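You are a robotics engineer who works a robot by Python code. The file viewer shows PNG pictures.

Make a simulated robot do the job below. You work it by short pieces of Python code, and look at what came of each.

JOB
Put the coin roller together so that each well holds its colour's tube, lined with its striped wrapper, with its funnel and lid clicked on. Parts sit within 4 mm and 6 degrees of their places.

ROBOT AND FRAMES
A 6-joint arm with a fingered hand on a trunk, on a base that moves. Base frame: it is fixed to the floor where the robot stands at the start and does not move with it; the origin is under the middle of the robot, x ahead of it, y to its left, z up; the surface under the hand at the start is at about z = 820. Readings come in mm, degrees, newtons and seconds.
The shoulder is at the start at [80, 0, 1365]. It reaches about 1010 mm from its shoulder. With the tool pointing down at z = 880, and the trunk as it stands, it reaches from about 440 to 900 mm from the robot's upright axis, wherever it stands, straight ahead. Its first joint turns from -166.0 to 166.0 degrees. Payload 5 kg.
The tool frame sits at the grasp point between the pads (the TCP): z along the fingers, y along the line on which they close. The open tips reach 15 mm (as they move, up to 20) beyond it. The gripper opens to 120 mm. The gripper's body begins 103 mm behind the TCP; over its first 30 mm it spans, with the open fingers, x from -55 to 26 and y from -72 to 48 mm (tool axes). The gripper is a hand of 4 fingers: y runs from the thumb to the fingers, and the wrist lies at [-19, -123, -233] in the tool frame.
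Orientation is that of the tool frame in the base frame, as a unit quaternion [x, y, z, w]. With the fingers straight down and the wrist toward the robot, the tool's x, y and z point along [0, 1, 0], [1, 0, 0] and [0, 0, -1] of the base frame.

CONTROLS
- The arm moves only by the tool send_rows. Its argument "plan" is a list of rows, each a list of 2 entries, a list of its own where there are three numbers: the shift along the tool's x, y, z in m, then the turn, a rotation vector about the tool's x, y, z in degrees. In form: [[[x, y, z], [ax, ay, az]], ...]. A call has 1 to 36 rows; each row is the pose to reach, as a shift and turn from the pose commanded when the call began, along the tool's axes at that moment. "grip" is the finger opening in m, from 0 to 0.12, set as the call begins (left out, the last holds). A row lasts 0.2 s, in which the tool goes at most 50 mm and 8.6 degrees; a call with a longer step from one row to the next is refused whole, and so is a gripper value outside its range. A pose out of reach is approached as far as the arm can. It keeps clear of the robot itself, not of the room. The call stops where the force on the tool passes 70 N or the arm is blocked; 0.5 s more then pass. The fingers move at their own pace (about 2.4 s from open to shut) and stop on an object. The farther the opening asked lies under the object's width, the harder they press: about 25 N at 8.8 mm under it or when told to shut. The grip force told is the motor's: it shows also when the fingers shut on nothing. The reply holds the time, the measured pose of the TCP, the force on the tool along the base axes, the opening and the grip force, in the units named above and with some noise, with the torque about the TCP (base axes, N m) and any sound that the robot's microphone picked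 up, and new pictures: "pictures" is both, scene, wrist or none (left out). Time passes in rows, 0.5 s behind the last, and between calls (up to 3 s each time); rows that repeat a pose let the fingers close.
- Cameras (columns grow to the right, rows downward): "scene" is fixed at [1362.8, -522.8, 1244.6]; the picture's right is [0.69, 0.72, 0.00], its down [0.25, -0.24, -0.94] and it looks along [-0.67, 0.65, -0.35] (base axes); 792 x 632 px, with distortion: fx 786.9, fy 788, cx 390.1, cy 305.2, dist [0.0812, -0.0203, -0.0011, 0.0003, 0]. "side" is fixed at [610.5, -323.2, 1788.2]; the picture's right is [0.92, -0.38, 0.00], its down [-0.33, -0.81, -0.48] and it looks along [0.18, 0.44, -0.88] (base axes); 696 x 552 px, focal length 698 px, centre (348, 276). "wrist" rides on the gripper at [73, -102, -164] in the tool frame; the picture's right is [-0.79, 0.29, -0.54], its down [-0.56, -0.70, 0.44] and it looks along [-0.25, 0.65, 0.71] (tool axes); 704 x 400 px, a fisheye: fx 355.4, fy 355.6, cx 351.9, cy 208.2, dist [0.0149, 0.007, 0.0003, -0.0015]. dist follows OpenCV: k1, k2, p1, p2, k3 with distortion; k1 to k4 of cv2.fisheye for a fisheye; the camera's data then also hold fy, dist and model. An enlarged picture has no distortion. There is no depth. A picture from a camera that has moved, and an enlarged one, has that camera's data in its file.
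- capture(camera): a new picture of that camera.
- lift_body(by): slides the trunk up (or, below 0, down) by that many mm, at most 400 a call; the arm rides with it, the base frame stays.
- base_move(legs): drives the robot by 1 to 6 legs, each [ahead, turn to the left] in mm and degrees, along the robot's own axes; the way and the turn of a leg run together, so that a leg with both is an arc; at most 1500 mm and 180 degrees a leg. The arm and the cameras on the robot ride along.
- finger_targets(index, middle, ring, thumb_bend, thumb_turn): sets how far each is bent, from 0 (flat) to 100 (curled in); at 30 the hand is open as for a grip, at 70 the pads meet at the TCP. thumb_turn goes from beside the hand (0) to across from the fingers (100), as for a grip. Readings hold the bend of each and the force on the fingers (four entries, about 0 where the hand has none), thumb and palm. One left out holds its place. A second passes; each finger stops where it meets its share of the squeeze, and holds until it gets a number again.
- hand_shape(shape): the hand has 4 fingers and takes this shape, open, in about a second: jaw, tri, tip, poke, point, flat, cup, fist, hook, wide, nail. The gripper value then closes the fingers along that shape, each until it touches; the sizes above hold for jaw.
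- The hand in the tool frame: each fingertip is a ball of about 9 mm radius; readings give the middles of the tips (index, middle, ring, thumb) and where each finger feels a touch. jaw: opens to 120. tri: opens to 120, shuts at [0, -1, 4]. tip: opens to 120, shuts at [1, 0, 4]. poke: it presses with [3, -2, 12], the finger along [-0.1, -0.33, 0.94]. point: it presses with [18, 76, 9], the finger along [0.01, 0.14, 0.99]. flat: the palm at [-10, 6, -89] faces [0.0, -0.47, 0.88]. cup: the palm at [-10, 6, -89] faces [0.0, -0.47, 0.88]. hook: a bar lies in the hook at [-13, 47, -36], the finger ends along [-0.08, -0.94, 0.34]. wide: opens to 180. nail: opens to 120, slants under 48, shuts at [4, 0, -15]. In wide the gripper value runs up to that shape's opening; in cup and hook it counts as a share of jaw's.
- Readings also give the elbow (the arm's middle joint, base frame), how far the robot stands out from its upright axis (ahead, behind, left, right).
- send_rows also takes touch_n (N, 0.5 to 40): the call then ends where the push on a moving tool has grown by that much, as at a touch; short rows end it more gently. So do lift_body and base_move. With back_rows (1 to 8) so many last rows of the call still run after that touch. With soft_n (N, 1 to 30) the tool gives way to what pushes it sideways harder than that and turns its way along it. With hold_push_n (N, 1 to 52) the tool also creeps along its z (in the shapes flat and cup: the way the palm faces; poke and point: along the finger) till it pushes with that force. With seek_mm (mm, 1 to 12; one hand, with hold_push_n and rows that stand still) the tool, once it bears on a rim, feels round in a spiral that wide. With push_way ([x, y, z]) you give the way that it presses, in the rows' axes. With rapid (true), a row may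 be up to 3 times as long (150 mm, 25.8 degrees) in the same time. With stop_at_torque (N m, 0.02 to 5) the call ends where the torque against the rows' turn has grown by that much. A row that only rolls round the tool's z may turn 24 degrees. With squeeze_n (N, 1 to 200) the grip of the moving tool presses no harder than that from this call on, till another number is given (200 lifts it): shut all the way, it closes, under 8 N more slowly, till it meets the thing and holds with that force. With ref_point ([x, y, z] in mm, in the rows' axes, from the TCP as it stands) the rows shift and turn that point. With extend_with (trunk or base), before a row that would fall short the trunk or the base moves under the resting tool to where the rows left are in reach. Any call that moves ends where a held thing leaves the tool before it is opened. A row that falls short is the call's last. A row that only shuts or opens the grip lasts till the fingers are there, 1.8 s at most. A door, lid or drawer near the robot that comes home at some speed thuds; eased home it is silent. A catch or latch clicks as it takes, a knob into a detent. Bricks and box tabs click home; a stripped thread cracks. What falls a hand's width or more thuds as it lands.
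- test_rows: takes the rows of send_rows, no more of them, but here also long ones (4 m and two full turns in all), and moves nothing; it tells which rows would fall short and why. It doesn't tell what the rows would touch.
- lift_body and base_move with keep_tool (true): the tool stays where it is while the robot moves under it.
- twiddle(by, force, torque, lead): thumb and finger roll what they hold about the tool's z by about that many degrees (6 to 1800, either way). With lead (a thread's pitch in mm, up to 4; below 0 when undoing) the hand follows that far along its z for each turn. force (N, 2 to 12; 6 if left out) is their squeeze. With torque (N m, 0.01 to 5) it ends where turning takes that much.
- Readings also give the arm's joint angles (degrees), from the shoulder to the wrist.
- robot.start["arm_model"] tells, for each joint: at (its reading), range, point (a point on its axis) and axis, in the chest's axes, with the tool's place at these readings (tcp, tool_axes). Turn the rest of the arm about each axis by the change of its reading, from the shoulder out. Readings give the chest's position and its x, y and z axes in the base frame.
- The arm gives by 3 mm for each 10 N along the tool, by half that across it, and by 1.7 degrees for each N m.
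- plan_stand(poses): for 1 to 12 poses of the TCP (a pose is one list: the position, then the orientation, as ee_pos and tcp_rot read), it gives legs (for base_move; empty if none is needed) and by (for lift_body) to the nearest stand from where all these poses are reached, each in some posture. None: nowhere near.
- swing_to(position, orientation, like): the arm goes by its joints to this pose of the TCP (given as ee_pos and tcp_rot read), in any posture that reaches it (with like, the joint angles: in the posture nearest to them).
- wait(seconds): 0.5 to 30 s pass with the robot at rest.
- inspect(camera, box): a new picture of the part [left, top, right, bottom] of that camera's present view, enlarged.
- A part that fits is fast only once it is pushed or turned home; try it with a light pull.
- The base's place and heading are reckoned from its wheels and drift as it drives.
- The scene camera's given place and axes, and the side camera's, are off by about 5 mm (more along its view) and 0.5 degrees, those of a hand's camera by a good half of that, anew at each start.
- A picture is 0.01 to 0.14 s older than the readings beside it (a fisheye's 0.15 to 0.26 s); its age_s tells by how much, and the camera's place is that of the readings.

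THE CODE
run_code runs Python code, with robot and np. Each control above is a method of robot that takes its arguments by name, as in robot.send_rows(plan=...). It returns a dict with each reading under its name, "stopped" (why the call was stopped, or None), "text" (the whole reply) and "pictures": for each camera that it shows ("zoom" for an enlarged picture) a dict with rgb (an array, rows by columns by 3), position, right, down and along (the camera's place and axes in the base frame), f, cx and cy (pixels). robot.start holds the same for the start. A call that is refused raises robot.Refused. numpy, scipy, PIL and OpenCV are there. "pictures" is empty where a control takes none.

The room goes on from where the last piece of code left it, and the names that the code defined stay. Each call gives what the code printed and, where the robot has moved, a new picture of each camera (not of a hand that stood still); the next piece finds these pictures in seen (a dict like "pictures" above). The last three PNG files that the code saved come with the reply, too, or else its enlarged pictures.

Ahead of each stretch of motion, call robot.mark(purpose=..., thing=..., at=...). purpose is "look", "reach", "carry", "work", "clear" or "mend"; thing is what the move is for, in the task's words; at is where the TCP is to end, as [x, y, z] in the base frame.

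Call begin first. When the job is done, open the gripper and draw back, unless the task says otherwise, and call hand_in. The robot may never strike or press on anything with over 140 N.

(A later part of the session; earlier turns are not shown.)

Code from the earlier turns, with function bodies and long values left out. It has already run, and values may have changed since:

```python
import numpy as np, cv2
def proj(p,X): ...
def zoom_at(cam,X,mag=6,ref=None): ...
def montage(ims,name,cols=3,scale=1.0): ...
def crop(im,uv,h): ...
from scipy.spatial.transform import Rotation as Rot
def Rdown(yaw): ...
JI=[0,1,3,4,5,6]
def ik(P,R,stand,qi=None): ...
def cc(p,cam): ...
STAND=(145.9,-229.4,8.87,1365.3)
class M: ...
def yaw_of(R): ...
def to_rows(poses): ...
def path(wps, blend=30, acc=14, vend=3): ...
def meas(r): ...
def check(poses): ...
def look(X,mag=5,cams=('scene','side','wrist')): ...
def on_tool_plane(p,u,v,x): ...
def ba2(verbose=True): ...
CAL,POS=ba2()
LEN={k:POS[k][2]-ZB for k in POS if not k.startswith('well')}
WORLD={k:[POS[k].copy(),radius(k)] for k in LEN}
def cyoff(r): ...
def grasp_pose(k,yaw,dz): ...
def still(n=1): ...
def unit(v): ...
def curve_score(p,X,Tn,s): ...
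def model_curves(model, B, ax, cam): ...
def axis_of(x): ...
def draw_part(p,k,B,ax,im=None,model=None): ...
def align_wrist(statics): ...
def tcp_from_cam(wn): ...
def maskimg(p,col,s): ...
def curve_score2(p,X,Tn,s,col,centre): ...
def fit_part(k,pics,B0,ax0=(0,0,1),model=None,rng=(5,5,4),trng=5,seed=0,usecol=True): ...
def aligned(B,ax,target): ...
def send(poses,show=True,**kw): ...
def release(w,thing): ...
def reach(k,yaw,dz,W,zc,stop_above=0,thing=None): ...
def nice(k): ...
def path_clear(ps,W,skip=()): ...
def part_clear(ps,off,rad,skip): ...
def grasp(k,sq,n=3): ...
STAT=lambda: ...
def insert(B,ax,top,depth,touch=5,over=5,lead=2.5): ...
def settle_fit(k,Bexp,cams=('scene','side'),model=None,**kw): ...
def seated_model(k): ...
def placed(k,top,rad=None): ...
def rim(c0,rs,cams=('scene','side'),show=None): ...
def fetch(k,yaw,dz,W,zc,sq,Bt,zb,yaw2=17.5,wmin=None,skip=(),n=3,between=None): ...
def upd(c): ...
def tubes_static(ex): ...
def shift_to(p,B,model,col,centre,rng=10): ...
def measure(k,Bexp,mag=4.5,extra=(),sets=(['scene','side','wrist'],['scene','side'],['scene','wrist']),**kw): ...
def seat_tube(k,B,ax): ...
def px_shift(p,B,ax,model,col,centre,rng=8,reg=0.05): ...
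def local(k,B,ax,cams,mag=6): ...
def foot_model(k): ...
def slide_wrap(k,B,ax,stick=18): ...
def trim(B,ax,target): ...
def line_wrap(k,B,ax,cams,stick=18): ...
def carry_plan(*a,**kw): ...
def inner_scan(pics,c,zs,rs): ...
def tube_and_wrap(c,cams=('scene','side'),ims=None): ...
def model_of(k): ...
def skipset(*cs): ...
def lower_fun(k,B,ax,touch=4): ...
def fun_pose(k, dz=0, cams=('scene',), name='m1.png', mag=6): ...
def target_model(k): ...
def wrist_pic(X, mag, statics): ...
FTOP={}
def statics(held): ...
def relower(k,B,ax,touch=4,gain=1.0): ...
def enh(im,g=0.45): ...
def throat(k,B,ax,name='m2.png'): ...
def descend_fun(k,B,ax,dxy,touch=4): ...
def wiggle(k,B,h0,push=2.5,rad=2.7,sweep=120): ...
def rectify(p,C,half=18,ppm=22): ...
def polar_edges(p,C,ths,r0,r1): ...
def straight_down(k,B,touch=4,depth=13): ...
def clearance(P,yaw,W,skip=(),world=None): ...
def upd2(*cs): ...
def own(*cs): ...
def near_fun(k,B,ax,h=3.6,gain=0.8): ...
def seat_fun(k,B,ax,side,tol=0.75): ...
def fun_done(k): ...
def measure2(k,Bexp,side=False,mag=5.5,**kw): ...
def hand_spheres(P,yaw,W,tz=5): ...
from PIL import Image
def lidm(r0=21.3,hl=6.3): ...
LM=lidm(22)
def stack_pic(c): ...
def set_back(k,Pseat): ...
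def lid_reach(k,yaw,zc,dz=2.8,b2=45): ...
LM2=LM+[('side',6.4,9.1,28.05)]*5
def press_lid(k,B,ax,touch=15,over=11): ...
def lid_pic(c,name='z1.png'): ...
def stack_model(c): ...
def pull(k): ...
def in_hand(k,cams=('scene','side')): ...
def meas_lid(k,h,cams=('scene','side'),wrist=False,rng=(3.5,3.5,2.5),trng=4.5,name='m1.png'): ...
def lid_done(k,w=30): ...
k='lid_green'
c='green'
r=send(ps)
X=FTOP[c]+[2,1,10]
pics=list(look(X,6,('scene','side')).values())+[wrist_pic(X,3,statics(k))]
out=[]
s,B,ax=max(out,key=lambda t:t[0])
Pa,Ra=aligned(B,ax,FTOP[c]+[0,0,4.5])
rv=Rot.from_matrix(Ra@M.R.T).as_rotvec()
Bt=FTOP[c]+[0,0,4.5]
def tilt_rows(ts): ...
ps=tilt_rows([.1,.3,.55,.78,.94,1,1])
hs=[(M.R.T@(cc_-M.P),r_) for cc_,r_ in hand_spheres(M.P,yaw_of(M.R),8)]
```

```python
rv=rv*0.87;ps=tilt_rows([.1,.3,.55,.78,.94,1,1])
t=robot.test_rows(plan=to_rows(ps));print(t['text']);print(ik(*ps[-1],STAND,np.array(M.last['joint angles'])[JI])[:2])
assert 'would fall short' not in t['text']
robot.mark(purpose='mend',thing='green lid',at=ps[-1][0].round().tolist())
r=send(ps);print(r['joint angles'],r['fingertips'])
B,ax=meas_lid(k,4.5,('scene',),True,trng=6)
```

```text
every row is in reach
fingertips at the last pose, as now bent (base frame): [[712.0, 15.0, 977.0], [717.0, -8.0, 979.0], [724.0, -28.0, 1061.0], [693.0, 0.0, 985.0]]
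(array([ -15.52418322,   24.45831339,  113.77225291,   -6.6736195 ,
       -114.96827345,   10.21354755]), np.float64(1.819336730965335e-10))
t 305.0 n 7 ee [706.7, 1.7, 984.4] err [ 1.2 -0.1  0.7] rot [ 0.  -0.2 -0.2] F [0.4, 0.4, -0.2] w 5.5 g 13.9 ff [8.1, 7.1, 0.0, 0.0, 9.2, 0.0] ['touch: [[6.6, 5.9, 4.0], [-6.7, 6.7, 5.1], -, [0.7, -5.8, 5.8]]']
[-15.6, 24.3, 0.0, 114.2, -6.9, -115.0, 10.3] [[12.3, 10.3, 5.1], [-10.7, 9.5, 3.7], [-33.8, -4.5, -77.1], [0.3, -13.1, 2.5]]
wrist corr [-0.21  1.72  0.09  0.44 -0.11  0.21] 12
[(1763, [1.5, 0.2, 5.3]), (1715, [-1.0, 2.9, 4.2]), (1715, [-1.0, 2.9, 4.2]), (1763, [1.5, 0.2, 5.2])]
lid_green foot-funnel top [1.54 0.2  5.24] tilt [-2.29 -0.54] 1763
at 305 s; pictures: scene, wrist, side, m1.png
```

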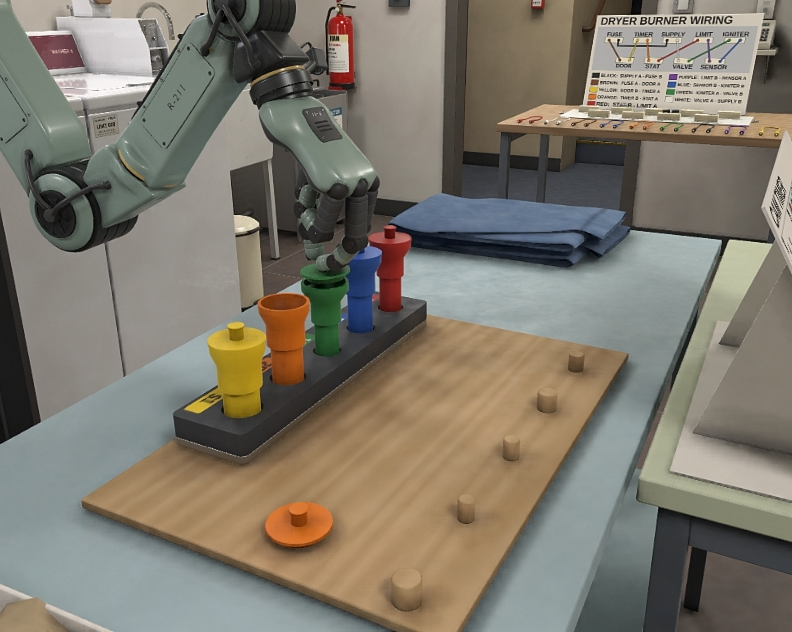

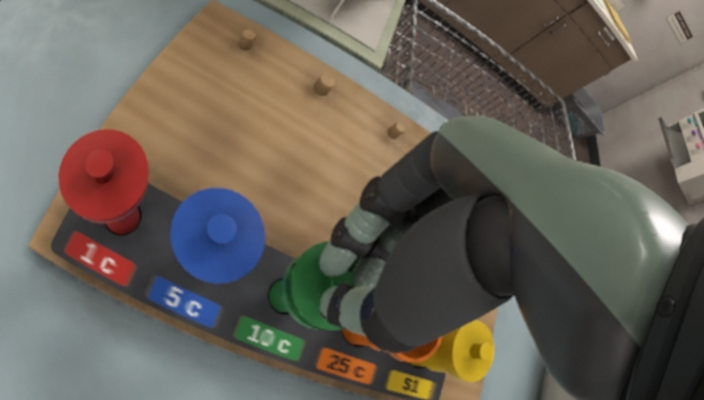

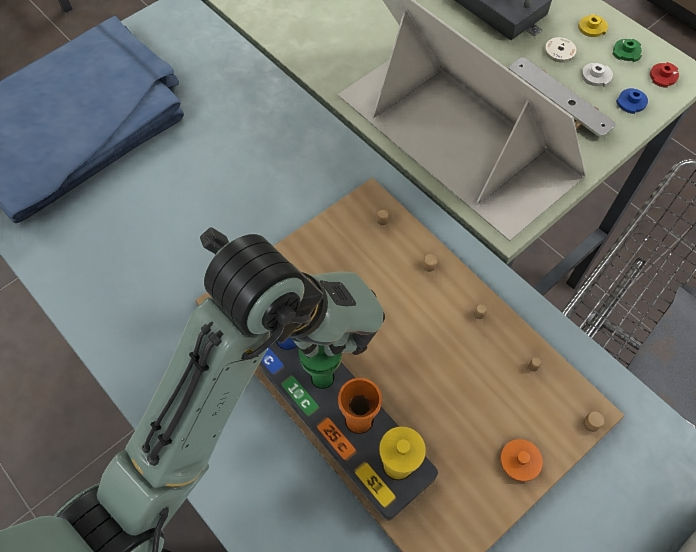

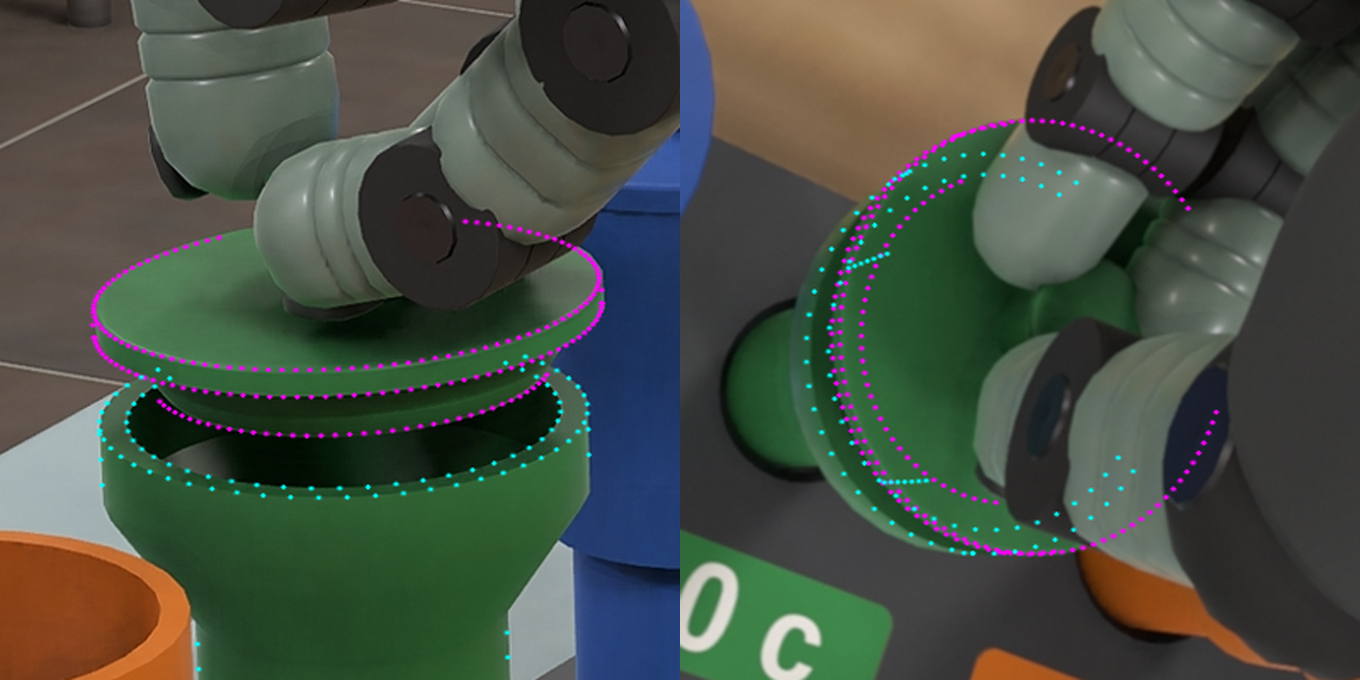

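```python
B,ax=meas_lid(k,5.2,('scene','side'),True,rng=(2.5,2,1.5),trng=4)
assert np.linalg.norm(B-FTOP[c]-[1.5,.2,5.2])<1.0
C=B+ax*3;Bc=np.r_[C[:2],B[2]]
Pa,_=aligned(Bc,np.array([0,0,1.]),FTOP[c]+[0,0,3.2])
t=robot.test_rows(plan=to_rows([(M.P+(Pa-M.P)*[.75,.75,.45],M.R),(Pa,M.R),(Pa-[0,0,15],M.R)]));print(t['text'])
assert 'would fall short' not in t['text']
r=press_lid(k,Bc,np.array([0,0,1.]));lid_pic(c)
```

```text
wrist corr [ 0.28  1.71  0.23  0.43 -0.19  0.27] 12
[(2469, [1.3, 0.7, 5.1]), (2469, [1.3, 0.7, 5.1]), (2469, [1.3, 0.7, 5.1]), (2469, [1.3, 0.7, 5.1])]
lid_green foot-funnel top [1.25 0.69 5.1 ] tilt [-2.39 -0.74] 2469
every row is in reach
fingertips at the last pose, as now bent (base frame): [[711.0, 14.0, 961.0], [716.0, -9.0, 962.0], [723.0, -29.0, 1044.0], [692.0, -1.0, 968.0]]
t 308.3 n 13 ee [703.9, -0.4, 970.9] err [-0.4 -1.5  8.6] rot [ 0.1 -0.6 -0.1] F [-1.1, 0.0, 4.5] w 6.4 g 13.8 ff [8.3, 7.2, 0.1, 0.0, 13.5, 0.1] ['touch: [[7.3, 6.2, 4.3], [-6.3, 6.3, 5.0], -, [0.9, -7.2, 5.9]]', 'heard: snap', 'stopped in row 13: the force on the tool changed by as much as was asked; the commanded pose now lies on the r']
foot below funnel top (by reading) 7.7 [-0.03, 0.06, 0.0] SNAP
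at 308 s; pictures: scene, wrist, side, z1.png
```

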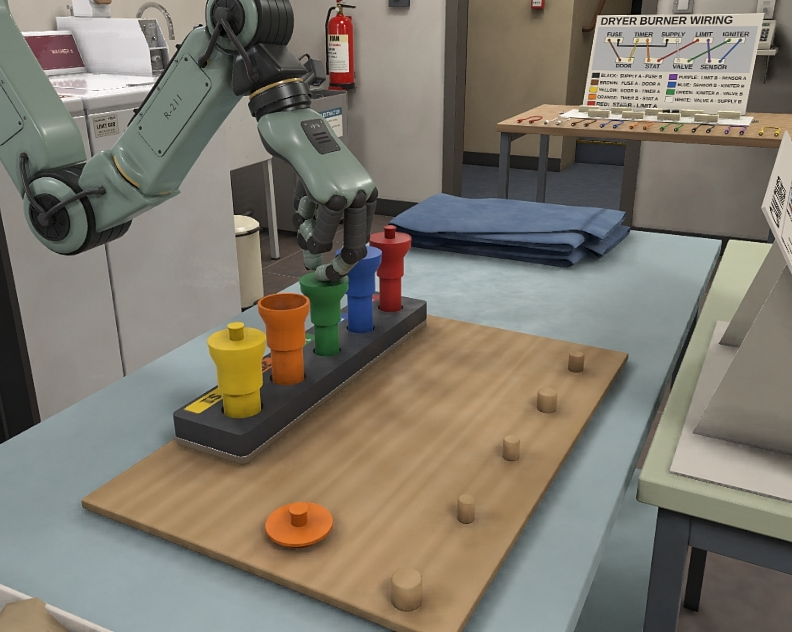

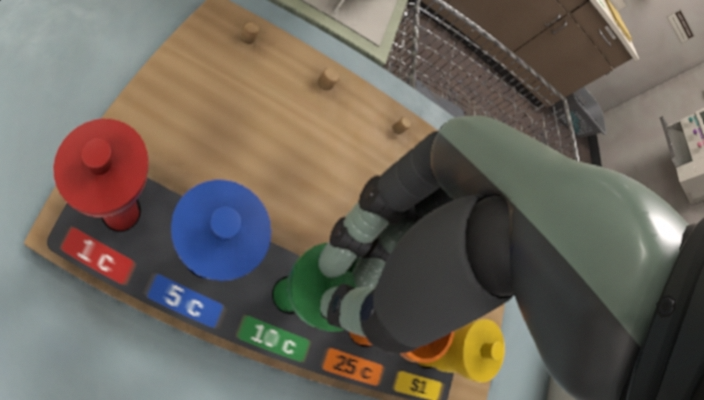

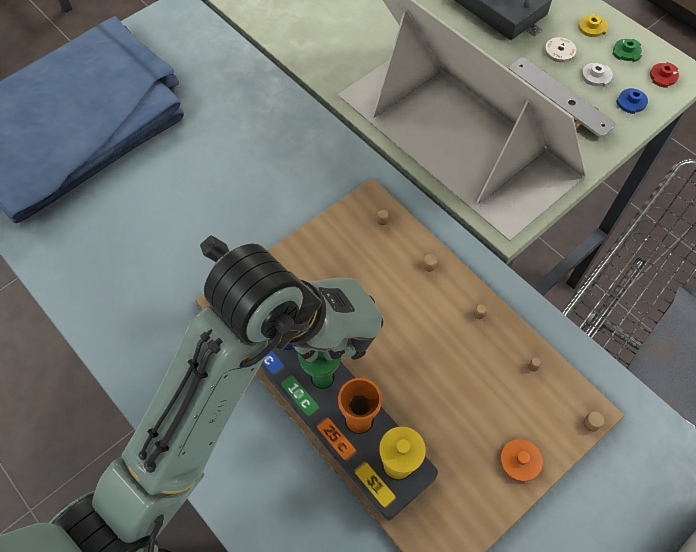

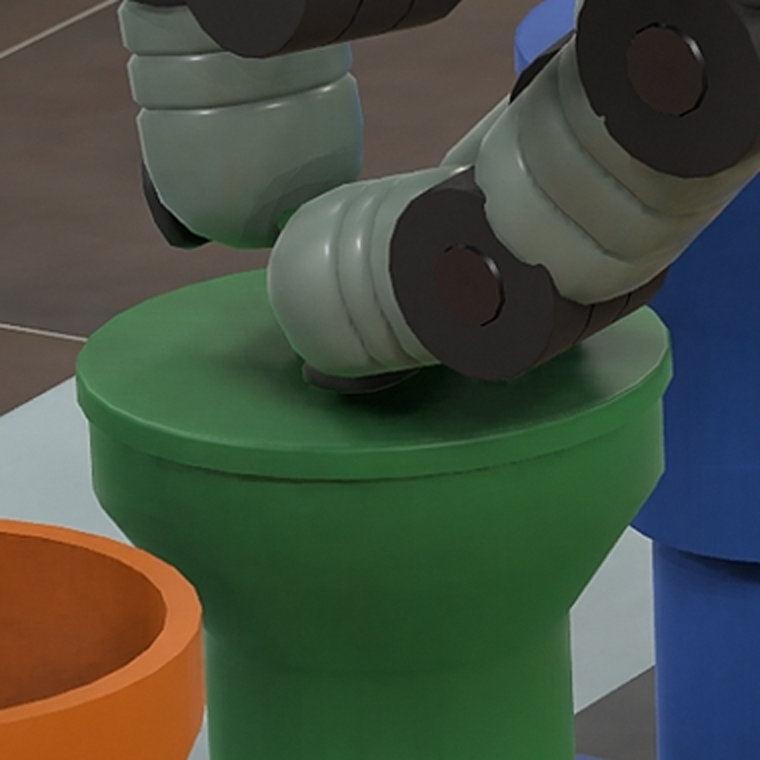

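```python
pull(k)
def stack_fit(c,cams=('scene','side'),h=0,rng=(4,4,2),mag=4.5):
    B0=np.r_[POS['well_'+c][:2],FTOP[c][2]-47+h];X=B0+[0,0,12]
    pics=[cc(zoom_at(cam,X,mag if cam=='scene' else 6),cam) for cam in cams];out=[]
    for seed in(0,1,2):
        B,ax=fit_part('fun_'+c,pics,B0,model=stack_model(c),rng=rng,trng=4,seed=seed);out.append((fit_part.score,B,ax))
    s,B,ax=max(out,key=lambda t:t[0]);w=POS['well_'+c]
    top=B+ax*50;foot=B-ax*(LEN['tube_'+c]-9.6)
    print(c,'lid centre-well',(top-w)[:2].round(1),'tube foot-well',(foot-w)[:2].round(1),'rise',round(B[2]-(FTOP[c][2]-47),1),'lean',np.degrees(ax[:2]).round(1),round(s))
    return B,ax,[crop(draw_part(p,'fun_'+c,B,ax,model=stack_model(c)),proj(p,X),230) for p in pics]
Bs,axs,ims=stack_fit(c,h=2.5);montage(ims,'m1.png',2)
```

```text
t 309.2 n 3 ee [704.2, 0.9, 975.8] err [-0.1 -0.2 -0.1] rot [-0.2 -0.2 -0.2] F [0.2, 0.6, -0.8] w 6.3 g 13.9 ff [8.6, 7.3, 0.0, 0.0, 10.1, 0.1] ['touch: [[7.1, 5.9, 3.4], [-6.0, 6.0, 4.8], -, [1.0, -6.7, 5.9]]']
green lid centre-well [-1.4 -0. ] tube foot-well [0.5 0.6] rise 2.5 lean [-1.  -0.3] 1971
at 309 s; pictures: scene, wrist, side, z2.png, m1.png
```

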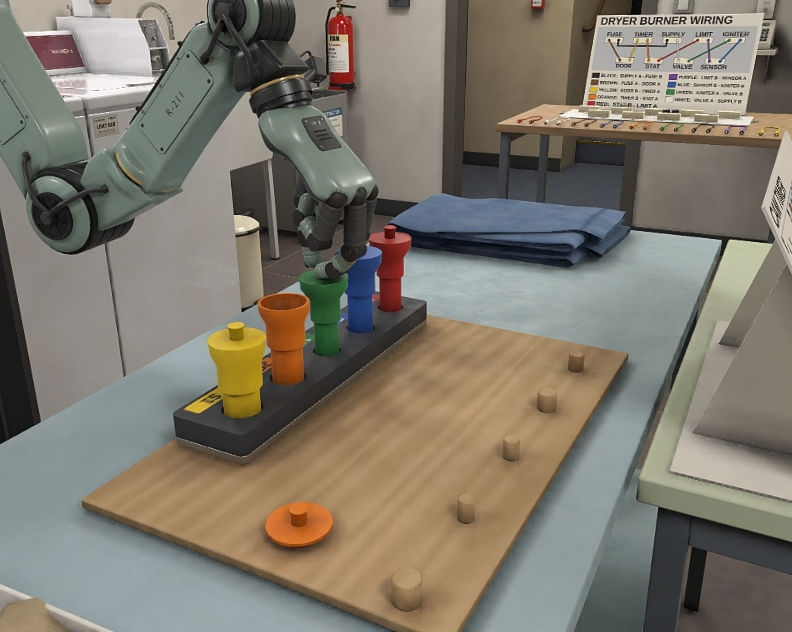

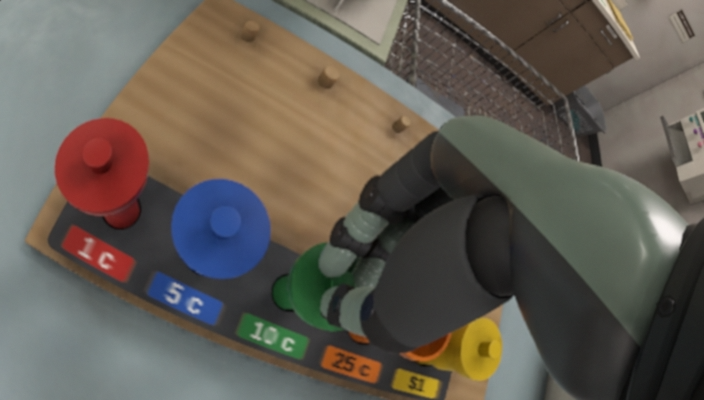

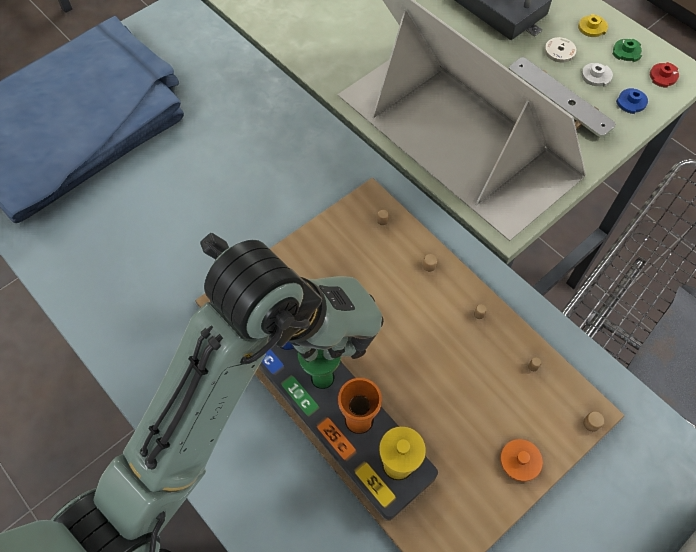

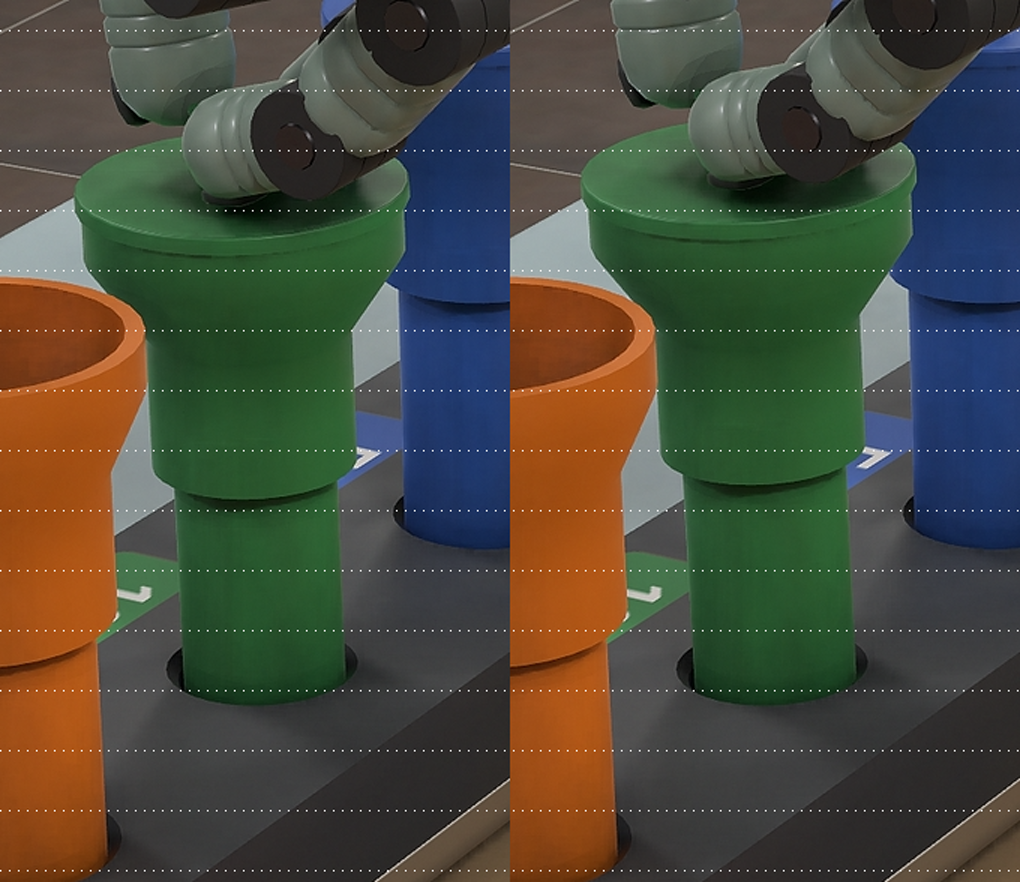

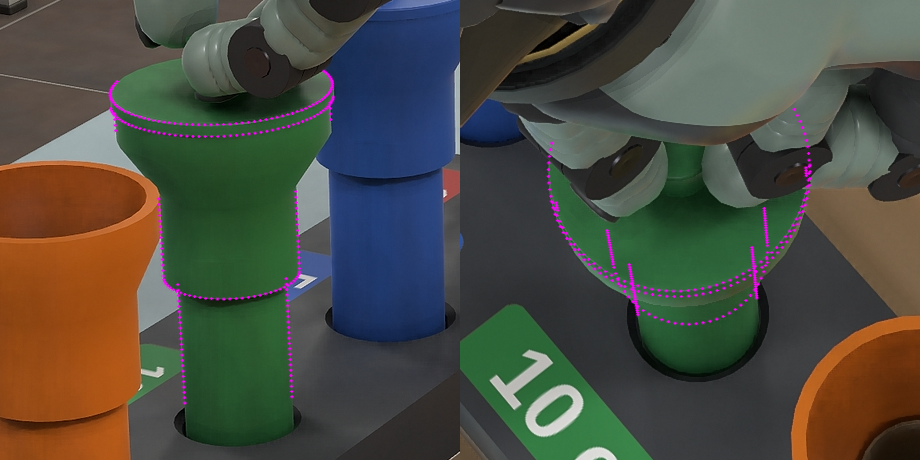

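```python
r=set_back(k,M.Pseat+[0,0,.8])
placed(k,FTOP[c]+[0,0,3],28);WORLD['knob_'+c]=[FTOP[c]+[0,0,17],8]
robot.mark(purpose='clear',thing=nice(k),at=(M.P+[0,0,25]).round().tolist())
r=send([(M.P+[0,0,1.6],M.R)],grip=19);print(r['fingertips'])
k='lid_orange';c='orange';R=Rdown(10);G=POS[k]+[0,0,2.0]-R@[-0.2,1.2,0]
rv=Rot.from_matrix(R@M.R.T).as_rotvec();R1=Rot.from_rotvec(rv*.3).as_matrix()@M.R
ps=path([(np.r_[M.P[:2],1000],R1,20),(np.r_[G[:2],975],R,46),(G+[0,0,10],R,26),(G,R,7)],blend=[8,60,3])
hs=[(Rdown(0).T@cc_,r_) for cc_,r_ in hand_spheres(np.zeros(3),0,26)]
def clr(P,R_,skip):return min((round(float(np.hypot(max(np.hypot(*((P+R_@cc_)-T)[:2])-rr,0),max((P+R_@cc_)[2]-T[2],0))-r_),1),kk) for kk,(T,rr) in WORLD.items() if kk not in skip for cc_,r_ in hs)
for p,R_ in ps:print(p.round(),clr(p,R_,[k]))
print(check(ps),robot.test_rows(plan=to_rows(ps))['text'])
```

```text
t 310.1 n 3 ee [704.1, 1.7, 972.4] err [-0.2  0.6  1. ] rot [-0.2 -0.3 -0.2] F [-0.1, -0.4, 1.9] w 6.3 g 13.9 ff [8.6, 7.7, 0.1, 0.1, 11.2, 0.1] ['touch: [[7.1, 5.9, 3.5], [-6.6, 5.8, 6.4], -, [1.0, -6.9, 6.0]]']
None
t 310.8 n 1 ee [704.2, 1.9, 972.6] err [-0.1  0.8 -0.4] rot [-0.2 -0.3 -0.2] F [-0.1, -1.2, 1.0] w 8.2 g 0.0 ff [1.6, 1.5, 0.0, 0.1, 1.1, 0.0] ['touch: [[6.9, 6.7, 4.7], [-5.1, 6.9, 4.4], -, [1.1, -7.2, 6.9]]']
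[[11.8, 11.0, 5.4], [-11.0, 11.4, 4.4], [-33.8, -4.5, -77.1], [-0.5, -15.0, 3.4]]
[704.   1. 985.] (6.1, 'knob_green')
[709.  -4. 999.] (18.5, 'knob_green')
[727. -21. 997.] (24.4, 'knob_green')
[754. -47. 994.] (29.5, 'fun_orange')
[785. -78. 990.] (25.2, 'fun_orange')
[ 816. -108.  987.] (37.4, 'lid_yellow')
[ 846. -138.  983.] (44.4, 'lid_yellow')
[ 875. -166.  979.] (68.7, 'lid_yellow')
[ 894. -185.  971.] (89.0, 'lid_yellow')
[ 906. -196.  954.] (98.4, 'lid_yellow')
[ 911. -201.  930.] (96.1, 'lid_yellow')
[ 911. -201.  906.] (81.3, 'peg_yellow')
[ 911. -201.  883.] (66.7, 'peg_yellow')
[ 911. -201.  869.] (58.3, 'knob_yellow')
[ 911. -201.  863.] (52.5, 'knob_yellow')
[ 911. -201.  857.] (47.2, 'knob_yellow')
[] every row is in reach
fingertips at the last pose, as now bent (base frame): [[930.0, -188.0, 853.0], [934.0, -209.0, 852.0], [909.0, -236.0, 926.0], [892.0, -205.0, 854.0]]
at 311 s; pictures: scene, wrist, side
```

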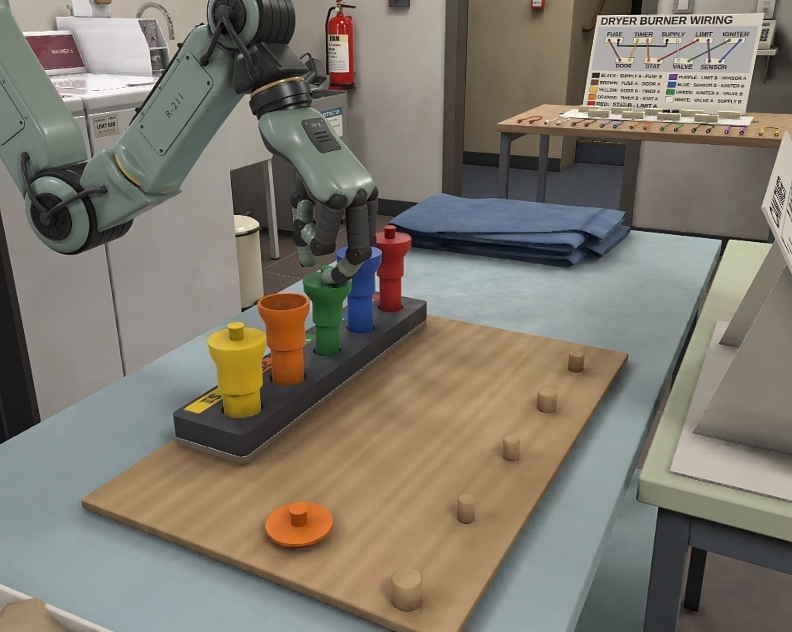

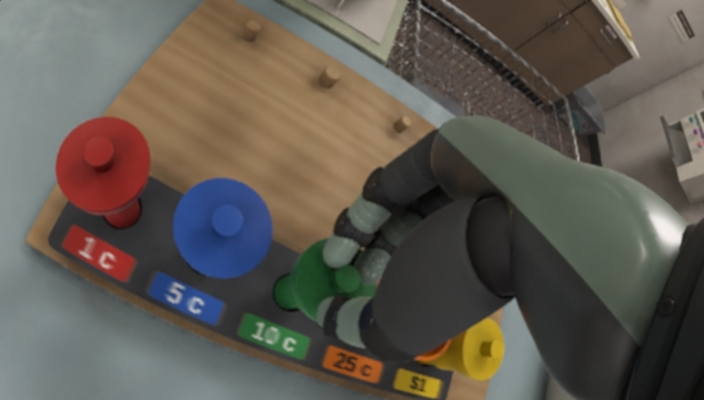

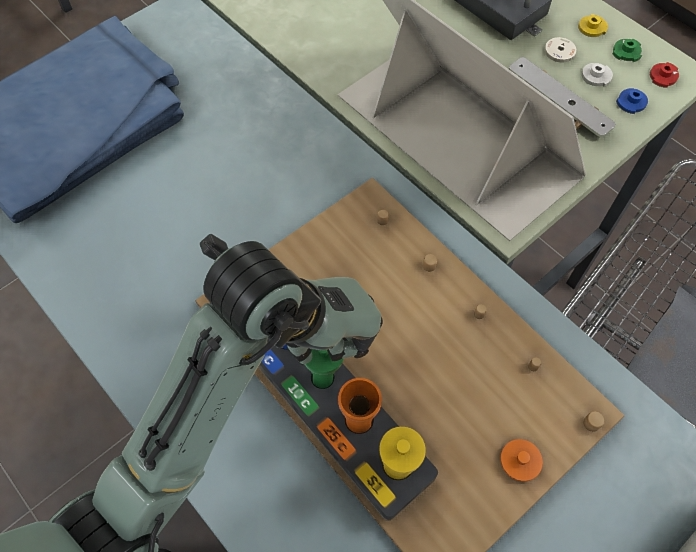

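```python
robot.mark(purpose='reach',thing=nice(k),at=G.round().tolist())
r=send(ps,grip=26);assert not r['stopped']
fz=r['ft_force'][2];ez=r['ee_pos'][2]
dzc=0.8 if (fz>2 and max(r['finger forces'])>.8) else -min(max(ez-857.6,0),2)
print('adjust',dzc)
r=send([(M.P+[0,0,dzc],M.R)]*4,grip=0,squeeze_n=14);print(r['fingertips'])
B,ax=in_hand(k,('scene',))
ims=[]
for cc_ in('red','blue','green','yellow'):ims+=stack_fit(cc_)[2]
montage(ims,'m1.png',4)
```

```text
t 314.9 n 16 ee [911.2, -202.2, 857.7] err [-0.2 -0.8  0.8] rot [-0.   0.2  0.1] F [-0.6, 0.0, 0.1] w 27.3 g 0.0 ff [0.1, 0.0, 0.1, 0.1, 0.0, 0.0] []
adjust -0.10000000000002274
t 316.8 n 4 ee [911.2, -202.2, 857.6] err [-0.2 -0.8  0.8] rot [-0.   0.2 -0. ] F [-0.3, -0.1, -0.6] w 6.5 g 14.4 ff [8.4, 9.3, 0.0, 0.1, 12.7, 0.0] ['mean force: [0.19, 0.09, 0.62]', 'touch: [[6.9, 3.5, 5.0], [-8.2, 3.5, 4.5], -, [1.4, -12.7, 3.3]]']
[[11.0, 6.5, 3.9], [-11.5, 5.9, 4.0], [-32.8, -7.5, -73.7], [-0.2, -17.9, 3.3]]
moved [-4.94 -0.46 -0.15] vs guess [ 0.27  0.25 -0.85] tilt [-0.67  1.73] 1050
red lid centre-well [-0.5 -0.3] tube foot-well [-0.6 -0.1] rise 0.0 lean [ 0.1 -0.1] 2795
blue lid centre-well [-0.4 -0.6] tube foot-well [-0.4 -0.4] rise -0.1 lean [ 0.  -0.1] 2638
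green lid centre-well [-0.3  0.2] tube foot-well [-0.3  0.3] rise -0.1 lean [ 0. -0.] 2268
yellow lid centre-well [ 0.4 -0.5] tube foot-well [-6.5 -3.4] rise -0.3 lean [4.  1.6] 1553
at 317 s; pictures: scene, wrist, side, z1.png, m1.png
```

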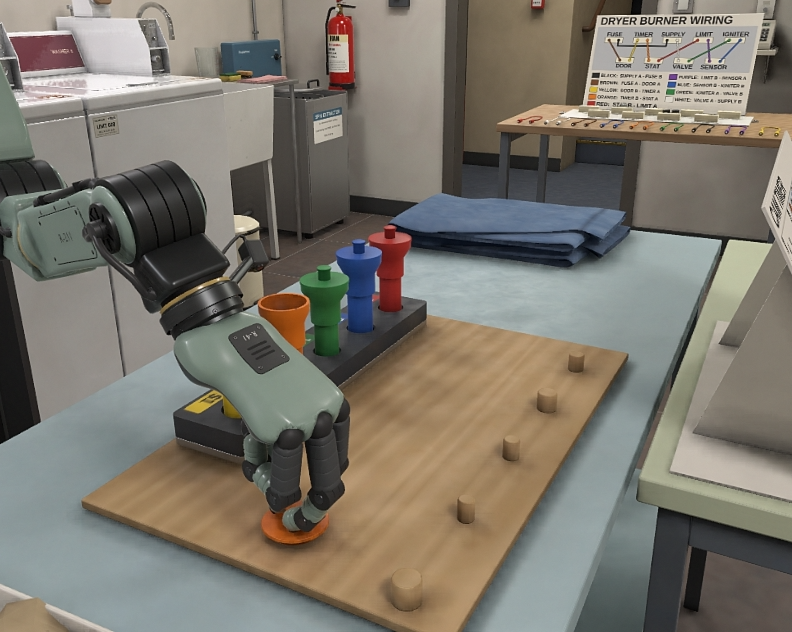

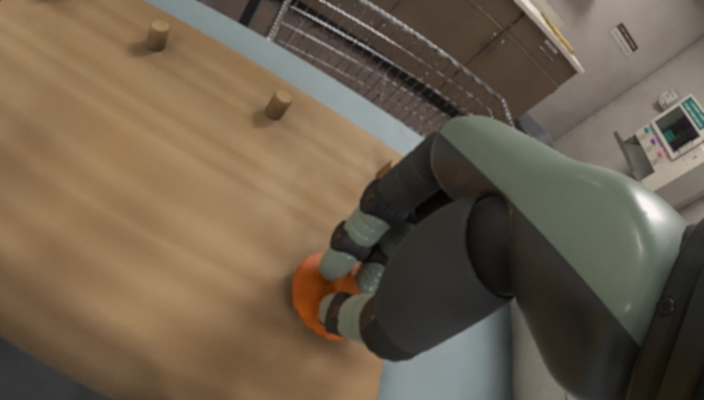

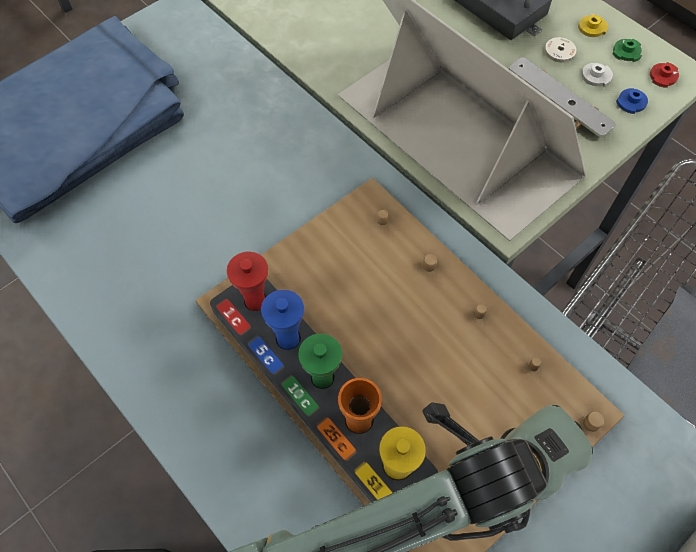

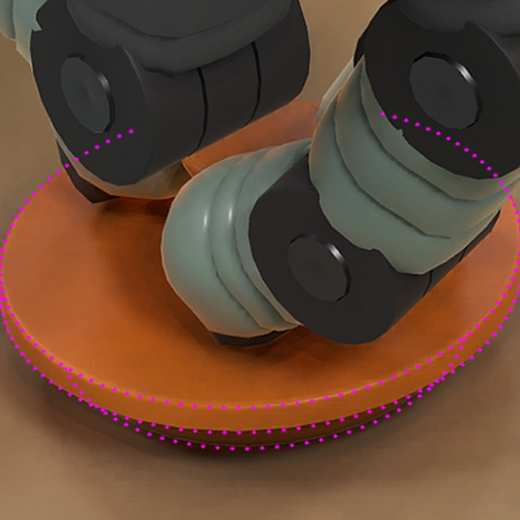

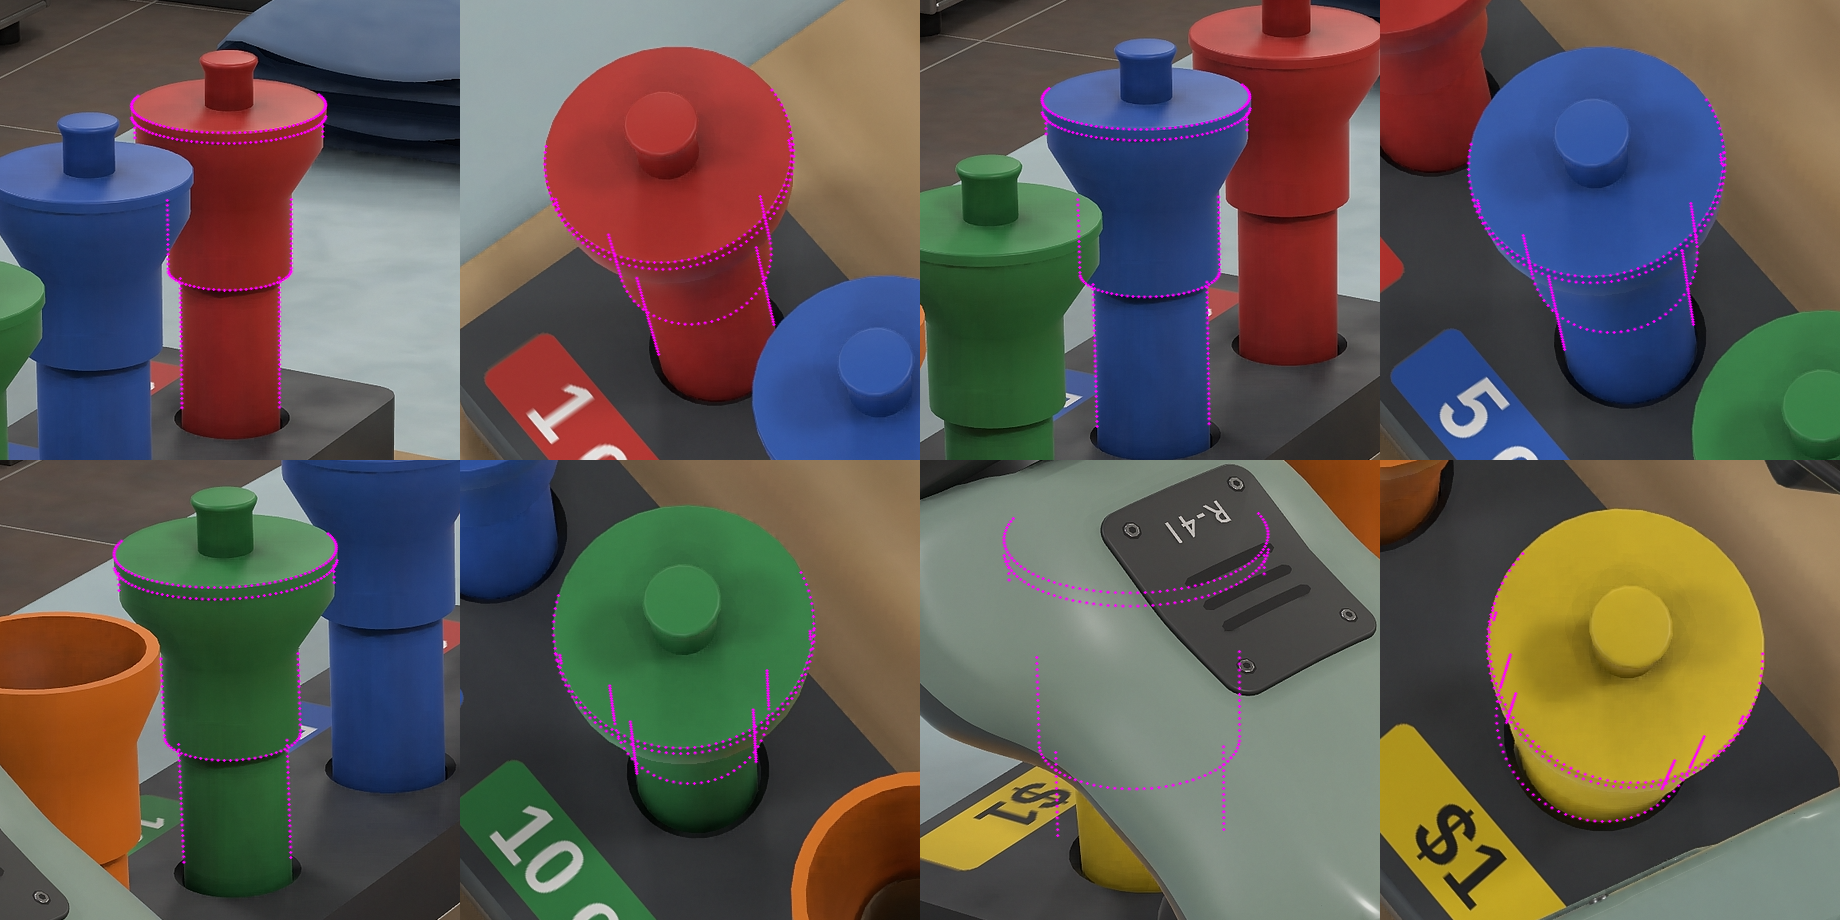

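```python
X,o=rim(FTOP[c],[24,27]);print(X-FTOP[c],[round(t[1]) for t in o])
if min(t[1] for t in o)>=5:FTOP[c]=X;WORLD['fun_'+c][0]=X.copy()
M.off=M.off+[0,0,.6]
ps=carry_plan(k,FTOP[c]+[0,0,6.5],973,10,skip=['fun_'+c]+own(c),rad=28)
assert part_clear(ps,M.off,28,[k,'fun_'+c]+own(c))[0]>8
robot.mark(purpose='carry',thing=nice(k),at=ps[-1][0].round().tolist())
r=send(ps);print(r['fingertips'])
```

```text
[ 0.01129279  0.03063766 -0.08015585] [8, 7]
part clearance (20.5, 'knob_yellow') hand (35.3, 'knob_yellow')
t 320.0 n 14 ee [731.6, -71.2, 983.6] err [-0.7  0.7 -0.4] rot [-0.   0.2 -0. ] F [0.4, -0.4, -0.2] w 6.5 g 14.0 ff [8.4, 7.1, 0.1, 0.0, 12.1, 0.0] ['touch: [[6.8, 3.6, 4.7], [-8.3, 3.1, 3.9], -, [-0.4, -12.1, 2.8]]']
[[11.3, 7.0, 4.3], [-12.4, 5.5, 3.5], [-33.7, -4.9, -78.6], [-0.2, -17.9, 3.3]]
at 320 s; pictures: scene, wrist, side, 1246_zoom.png, 1247_zoom.png
```

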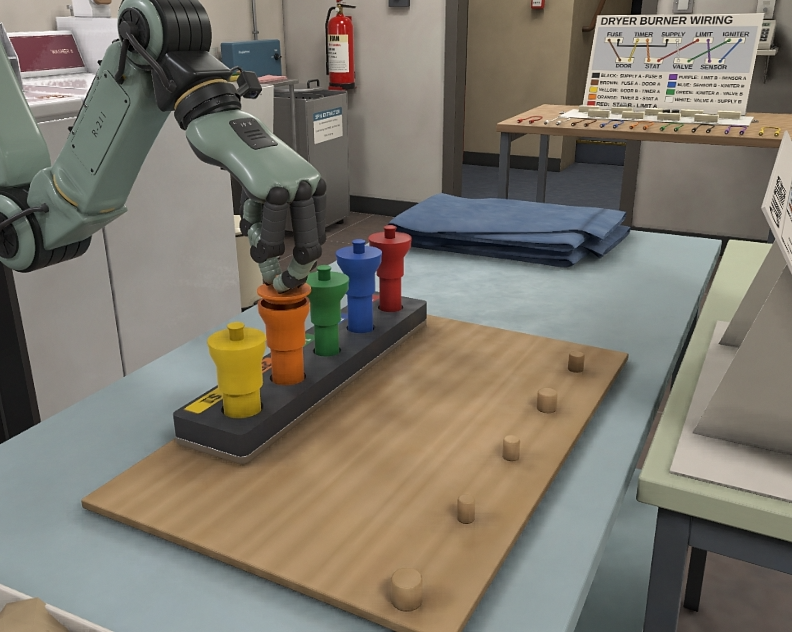

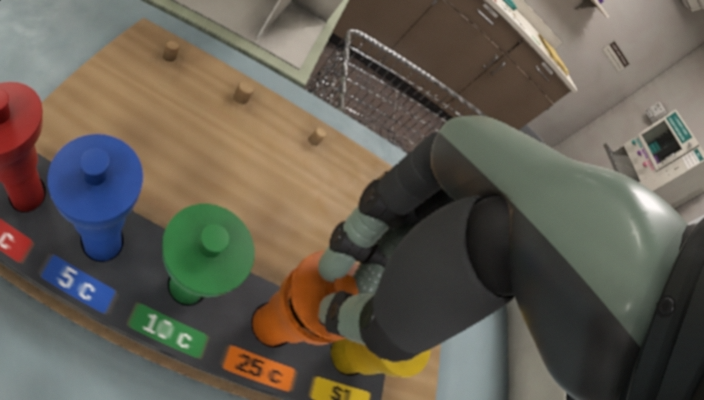

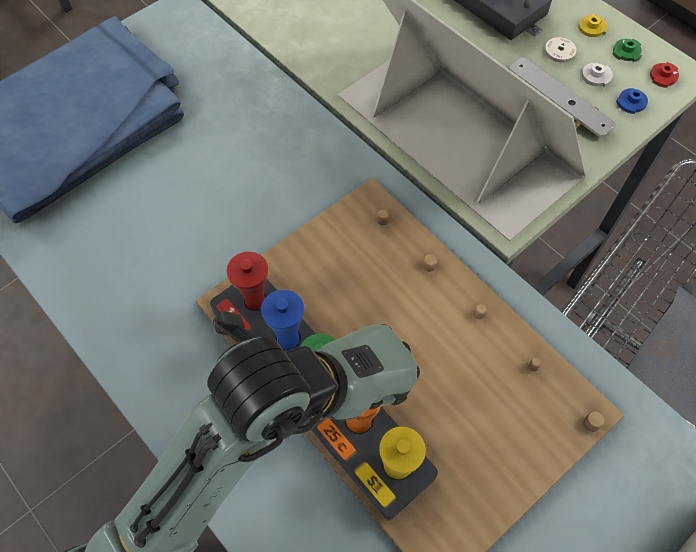

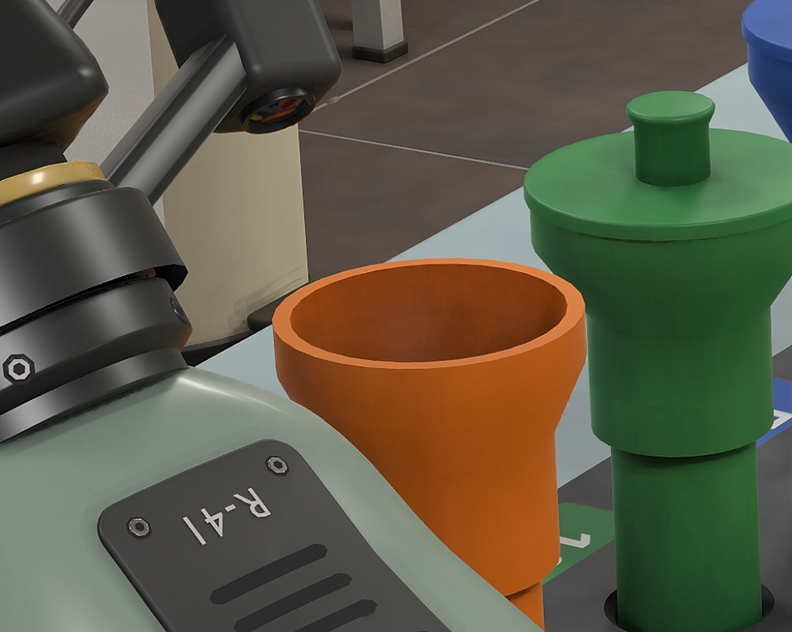

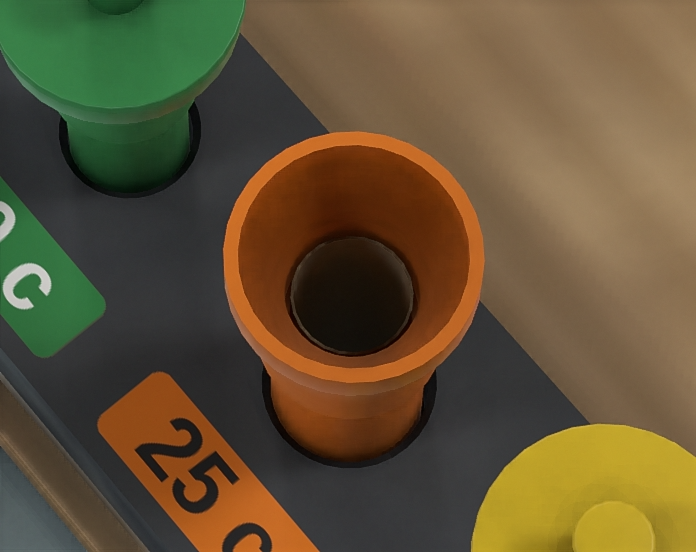

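```python
B,ax=meas_lid(k,6.5,('scene',),True,trng=6)
```

```text
wrist corr [ 0.91 -2.3   2.15 -0.6  -0.44 -0.24] 9
[(1835, [1.5, 0.6, 5.5]), (1834, [1.6, 0.6, 5.5]), (1835, [1.5, 0.6, 5.5]), (1835, [1.5, 0.6, 5.5])]
lid_orange foot-funnel top [1.51 0.57 5.51] tilt [-1.03  1.31] 1835
at 320 s; pictures: m1.png
```

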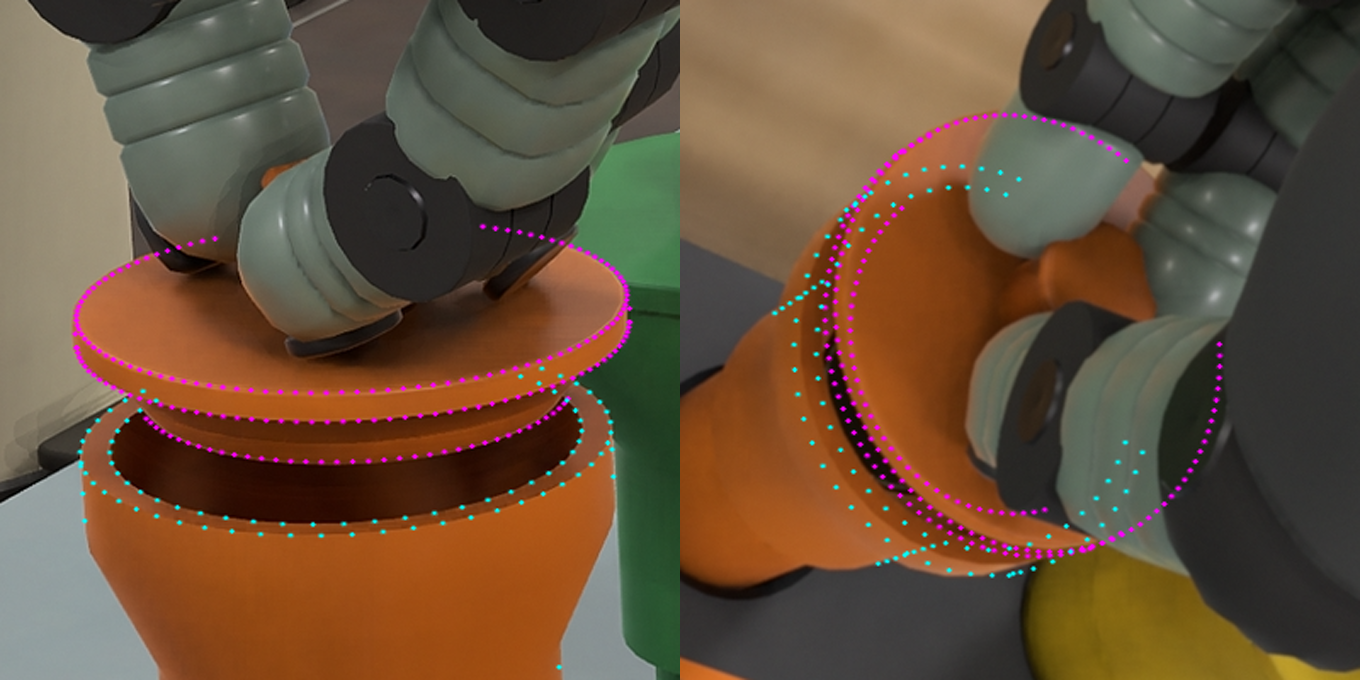

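```python
r=press_lid(k,B,ax);lid_pic(c)
if 'snap' in r['text']:
    pull(k);Bs,axs,ims=stack_fit(c,('scene',),h=2.5,rng=(2,2,2))
```

```text
t 323.3 n 13 ee [731.7, -74.0, 971.0] err [ 0.4 -1.   8.8] rot [-0.1 -0.1  0.1] F [-0.3, -1.3, 3.1] w 4.7 g 13.9 ff [7.0, 10.9, 0.1, 0.1, 16.7, 0.0] ['touch: [[6.8, 3.1, 1.9], [-10.9, 2.7, 6.7], -, [0.9, -12.4, 4.7]]', 'heard: snap', 'stopped in row 13: the force on the tool changed by as much as was asked; the commanded pose now lies on the r']
foot below funnel top (by reading) 7.5 [-0.13, 0.06, -0.01] SNAP
t 324.4 n 3 ee [732.6, -72.9, 974.2] err [ 1.3  0.1 -1.8] rot [-0.2 -0.2  0.1] F [0.0, 0.1, -1.1] w 4.8 g 14.1 ff [8.1, 11.8, 0.0, 0.1, 12.9, 0.1] ['touch: [[6.9, 3.8, 2.0], [-11.8, 2.4, 6.8], -, [0.8, -11.1, 3.0]]']
orange lid centre-well [-7.2  5.6] tube foot-well [-5.6  5. ] rise -0.9 lean [-0.8  0.3] 1390
at 324 s; pictures: scene, wrist, side, z1.png, z2.png
```

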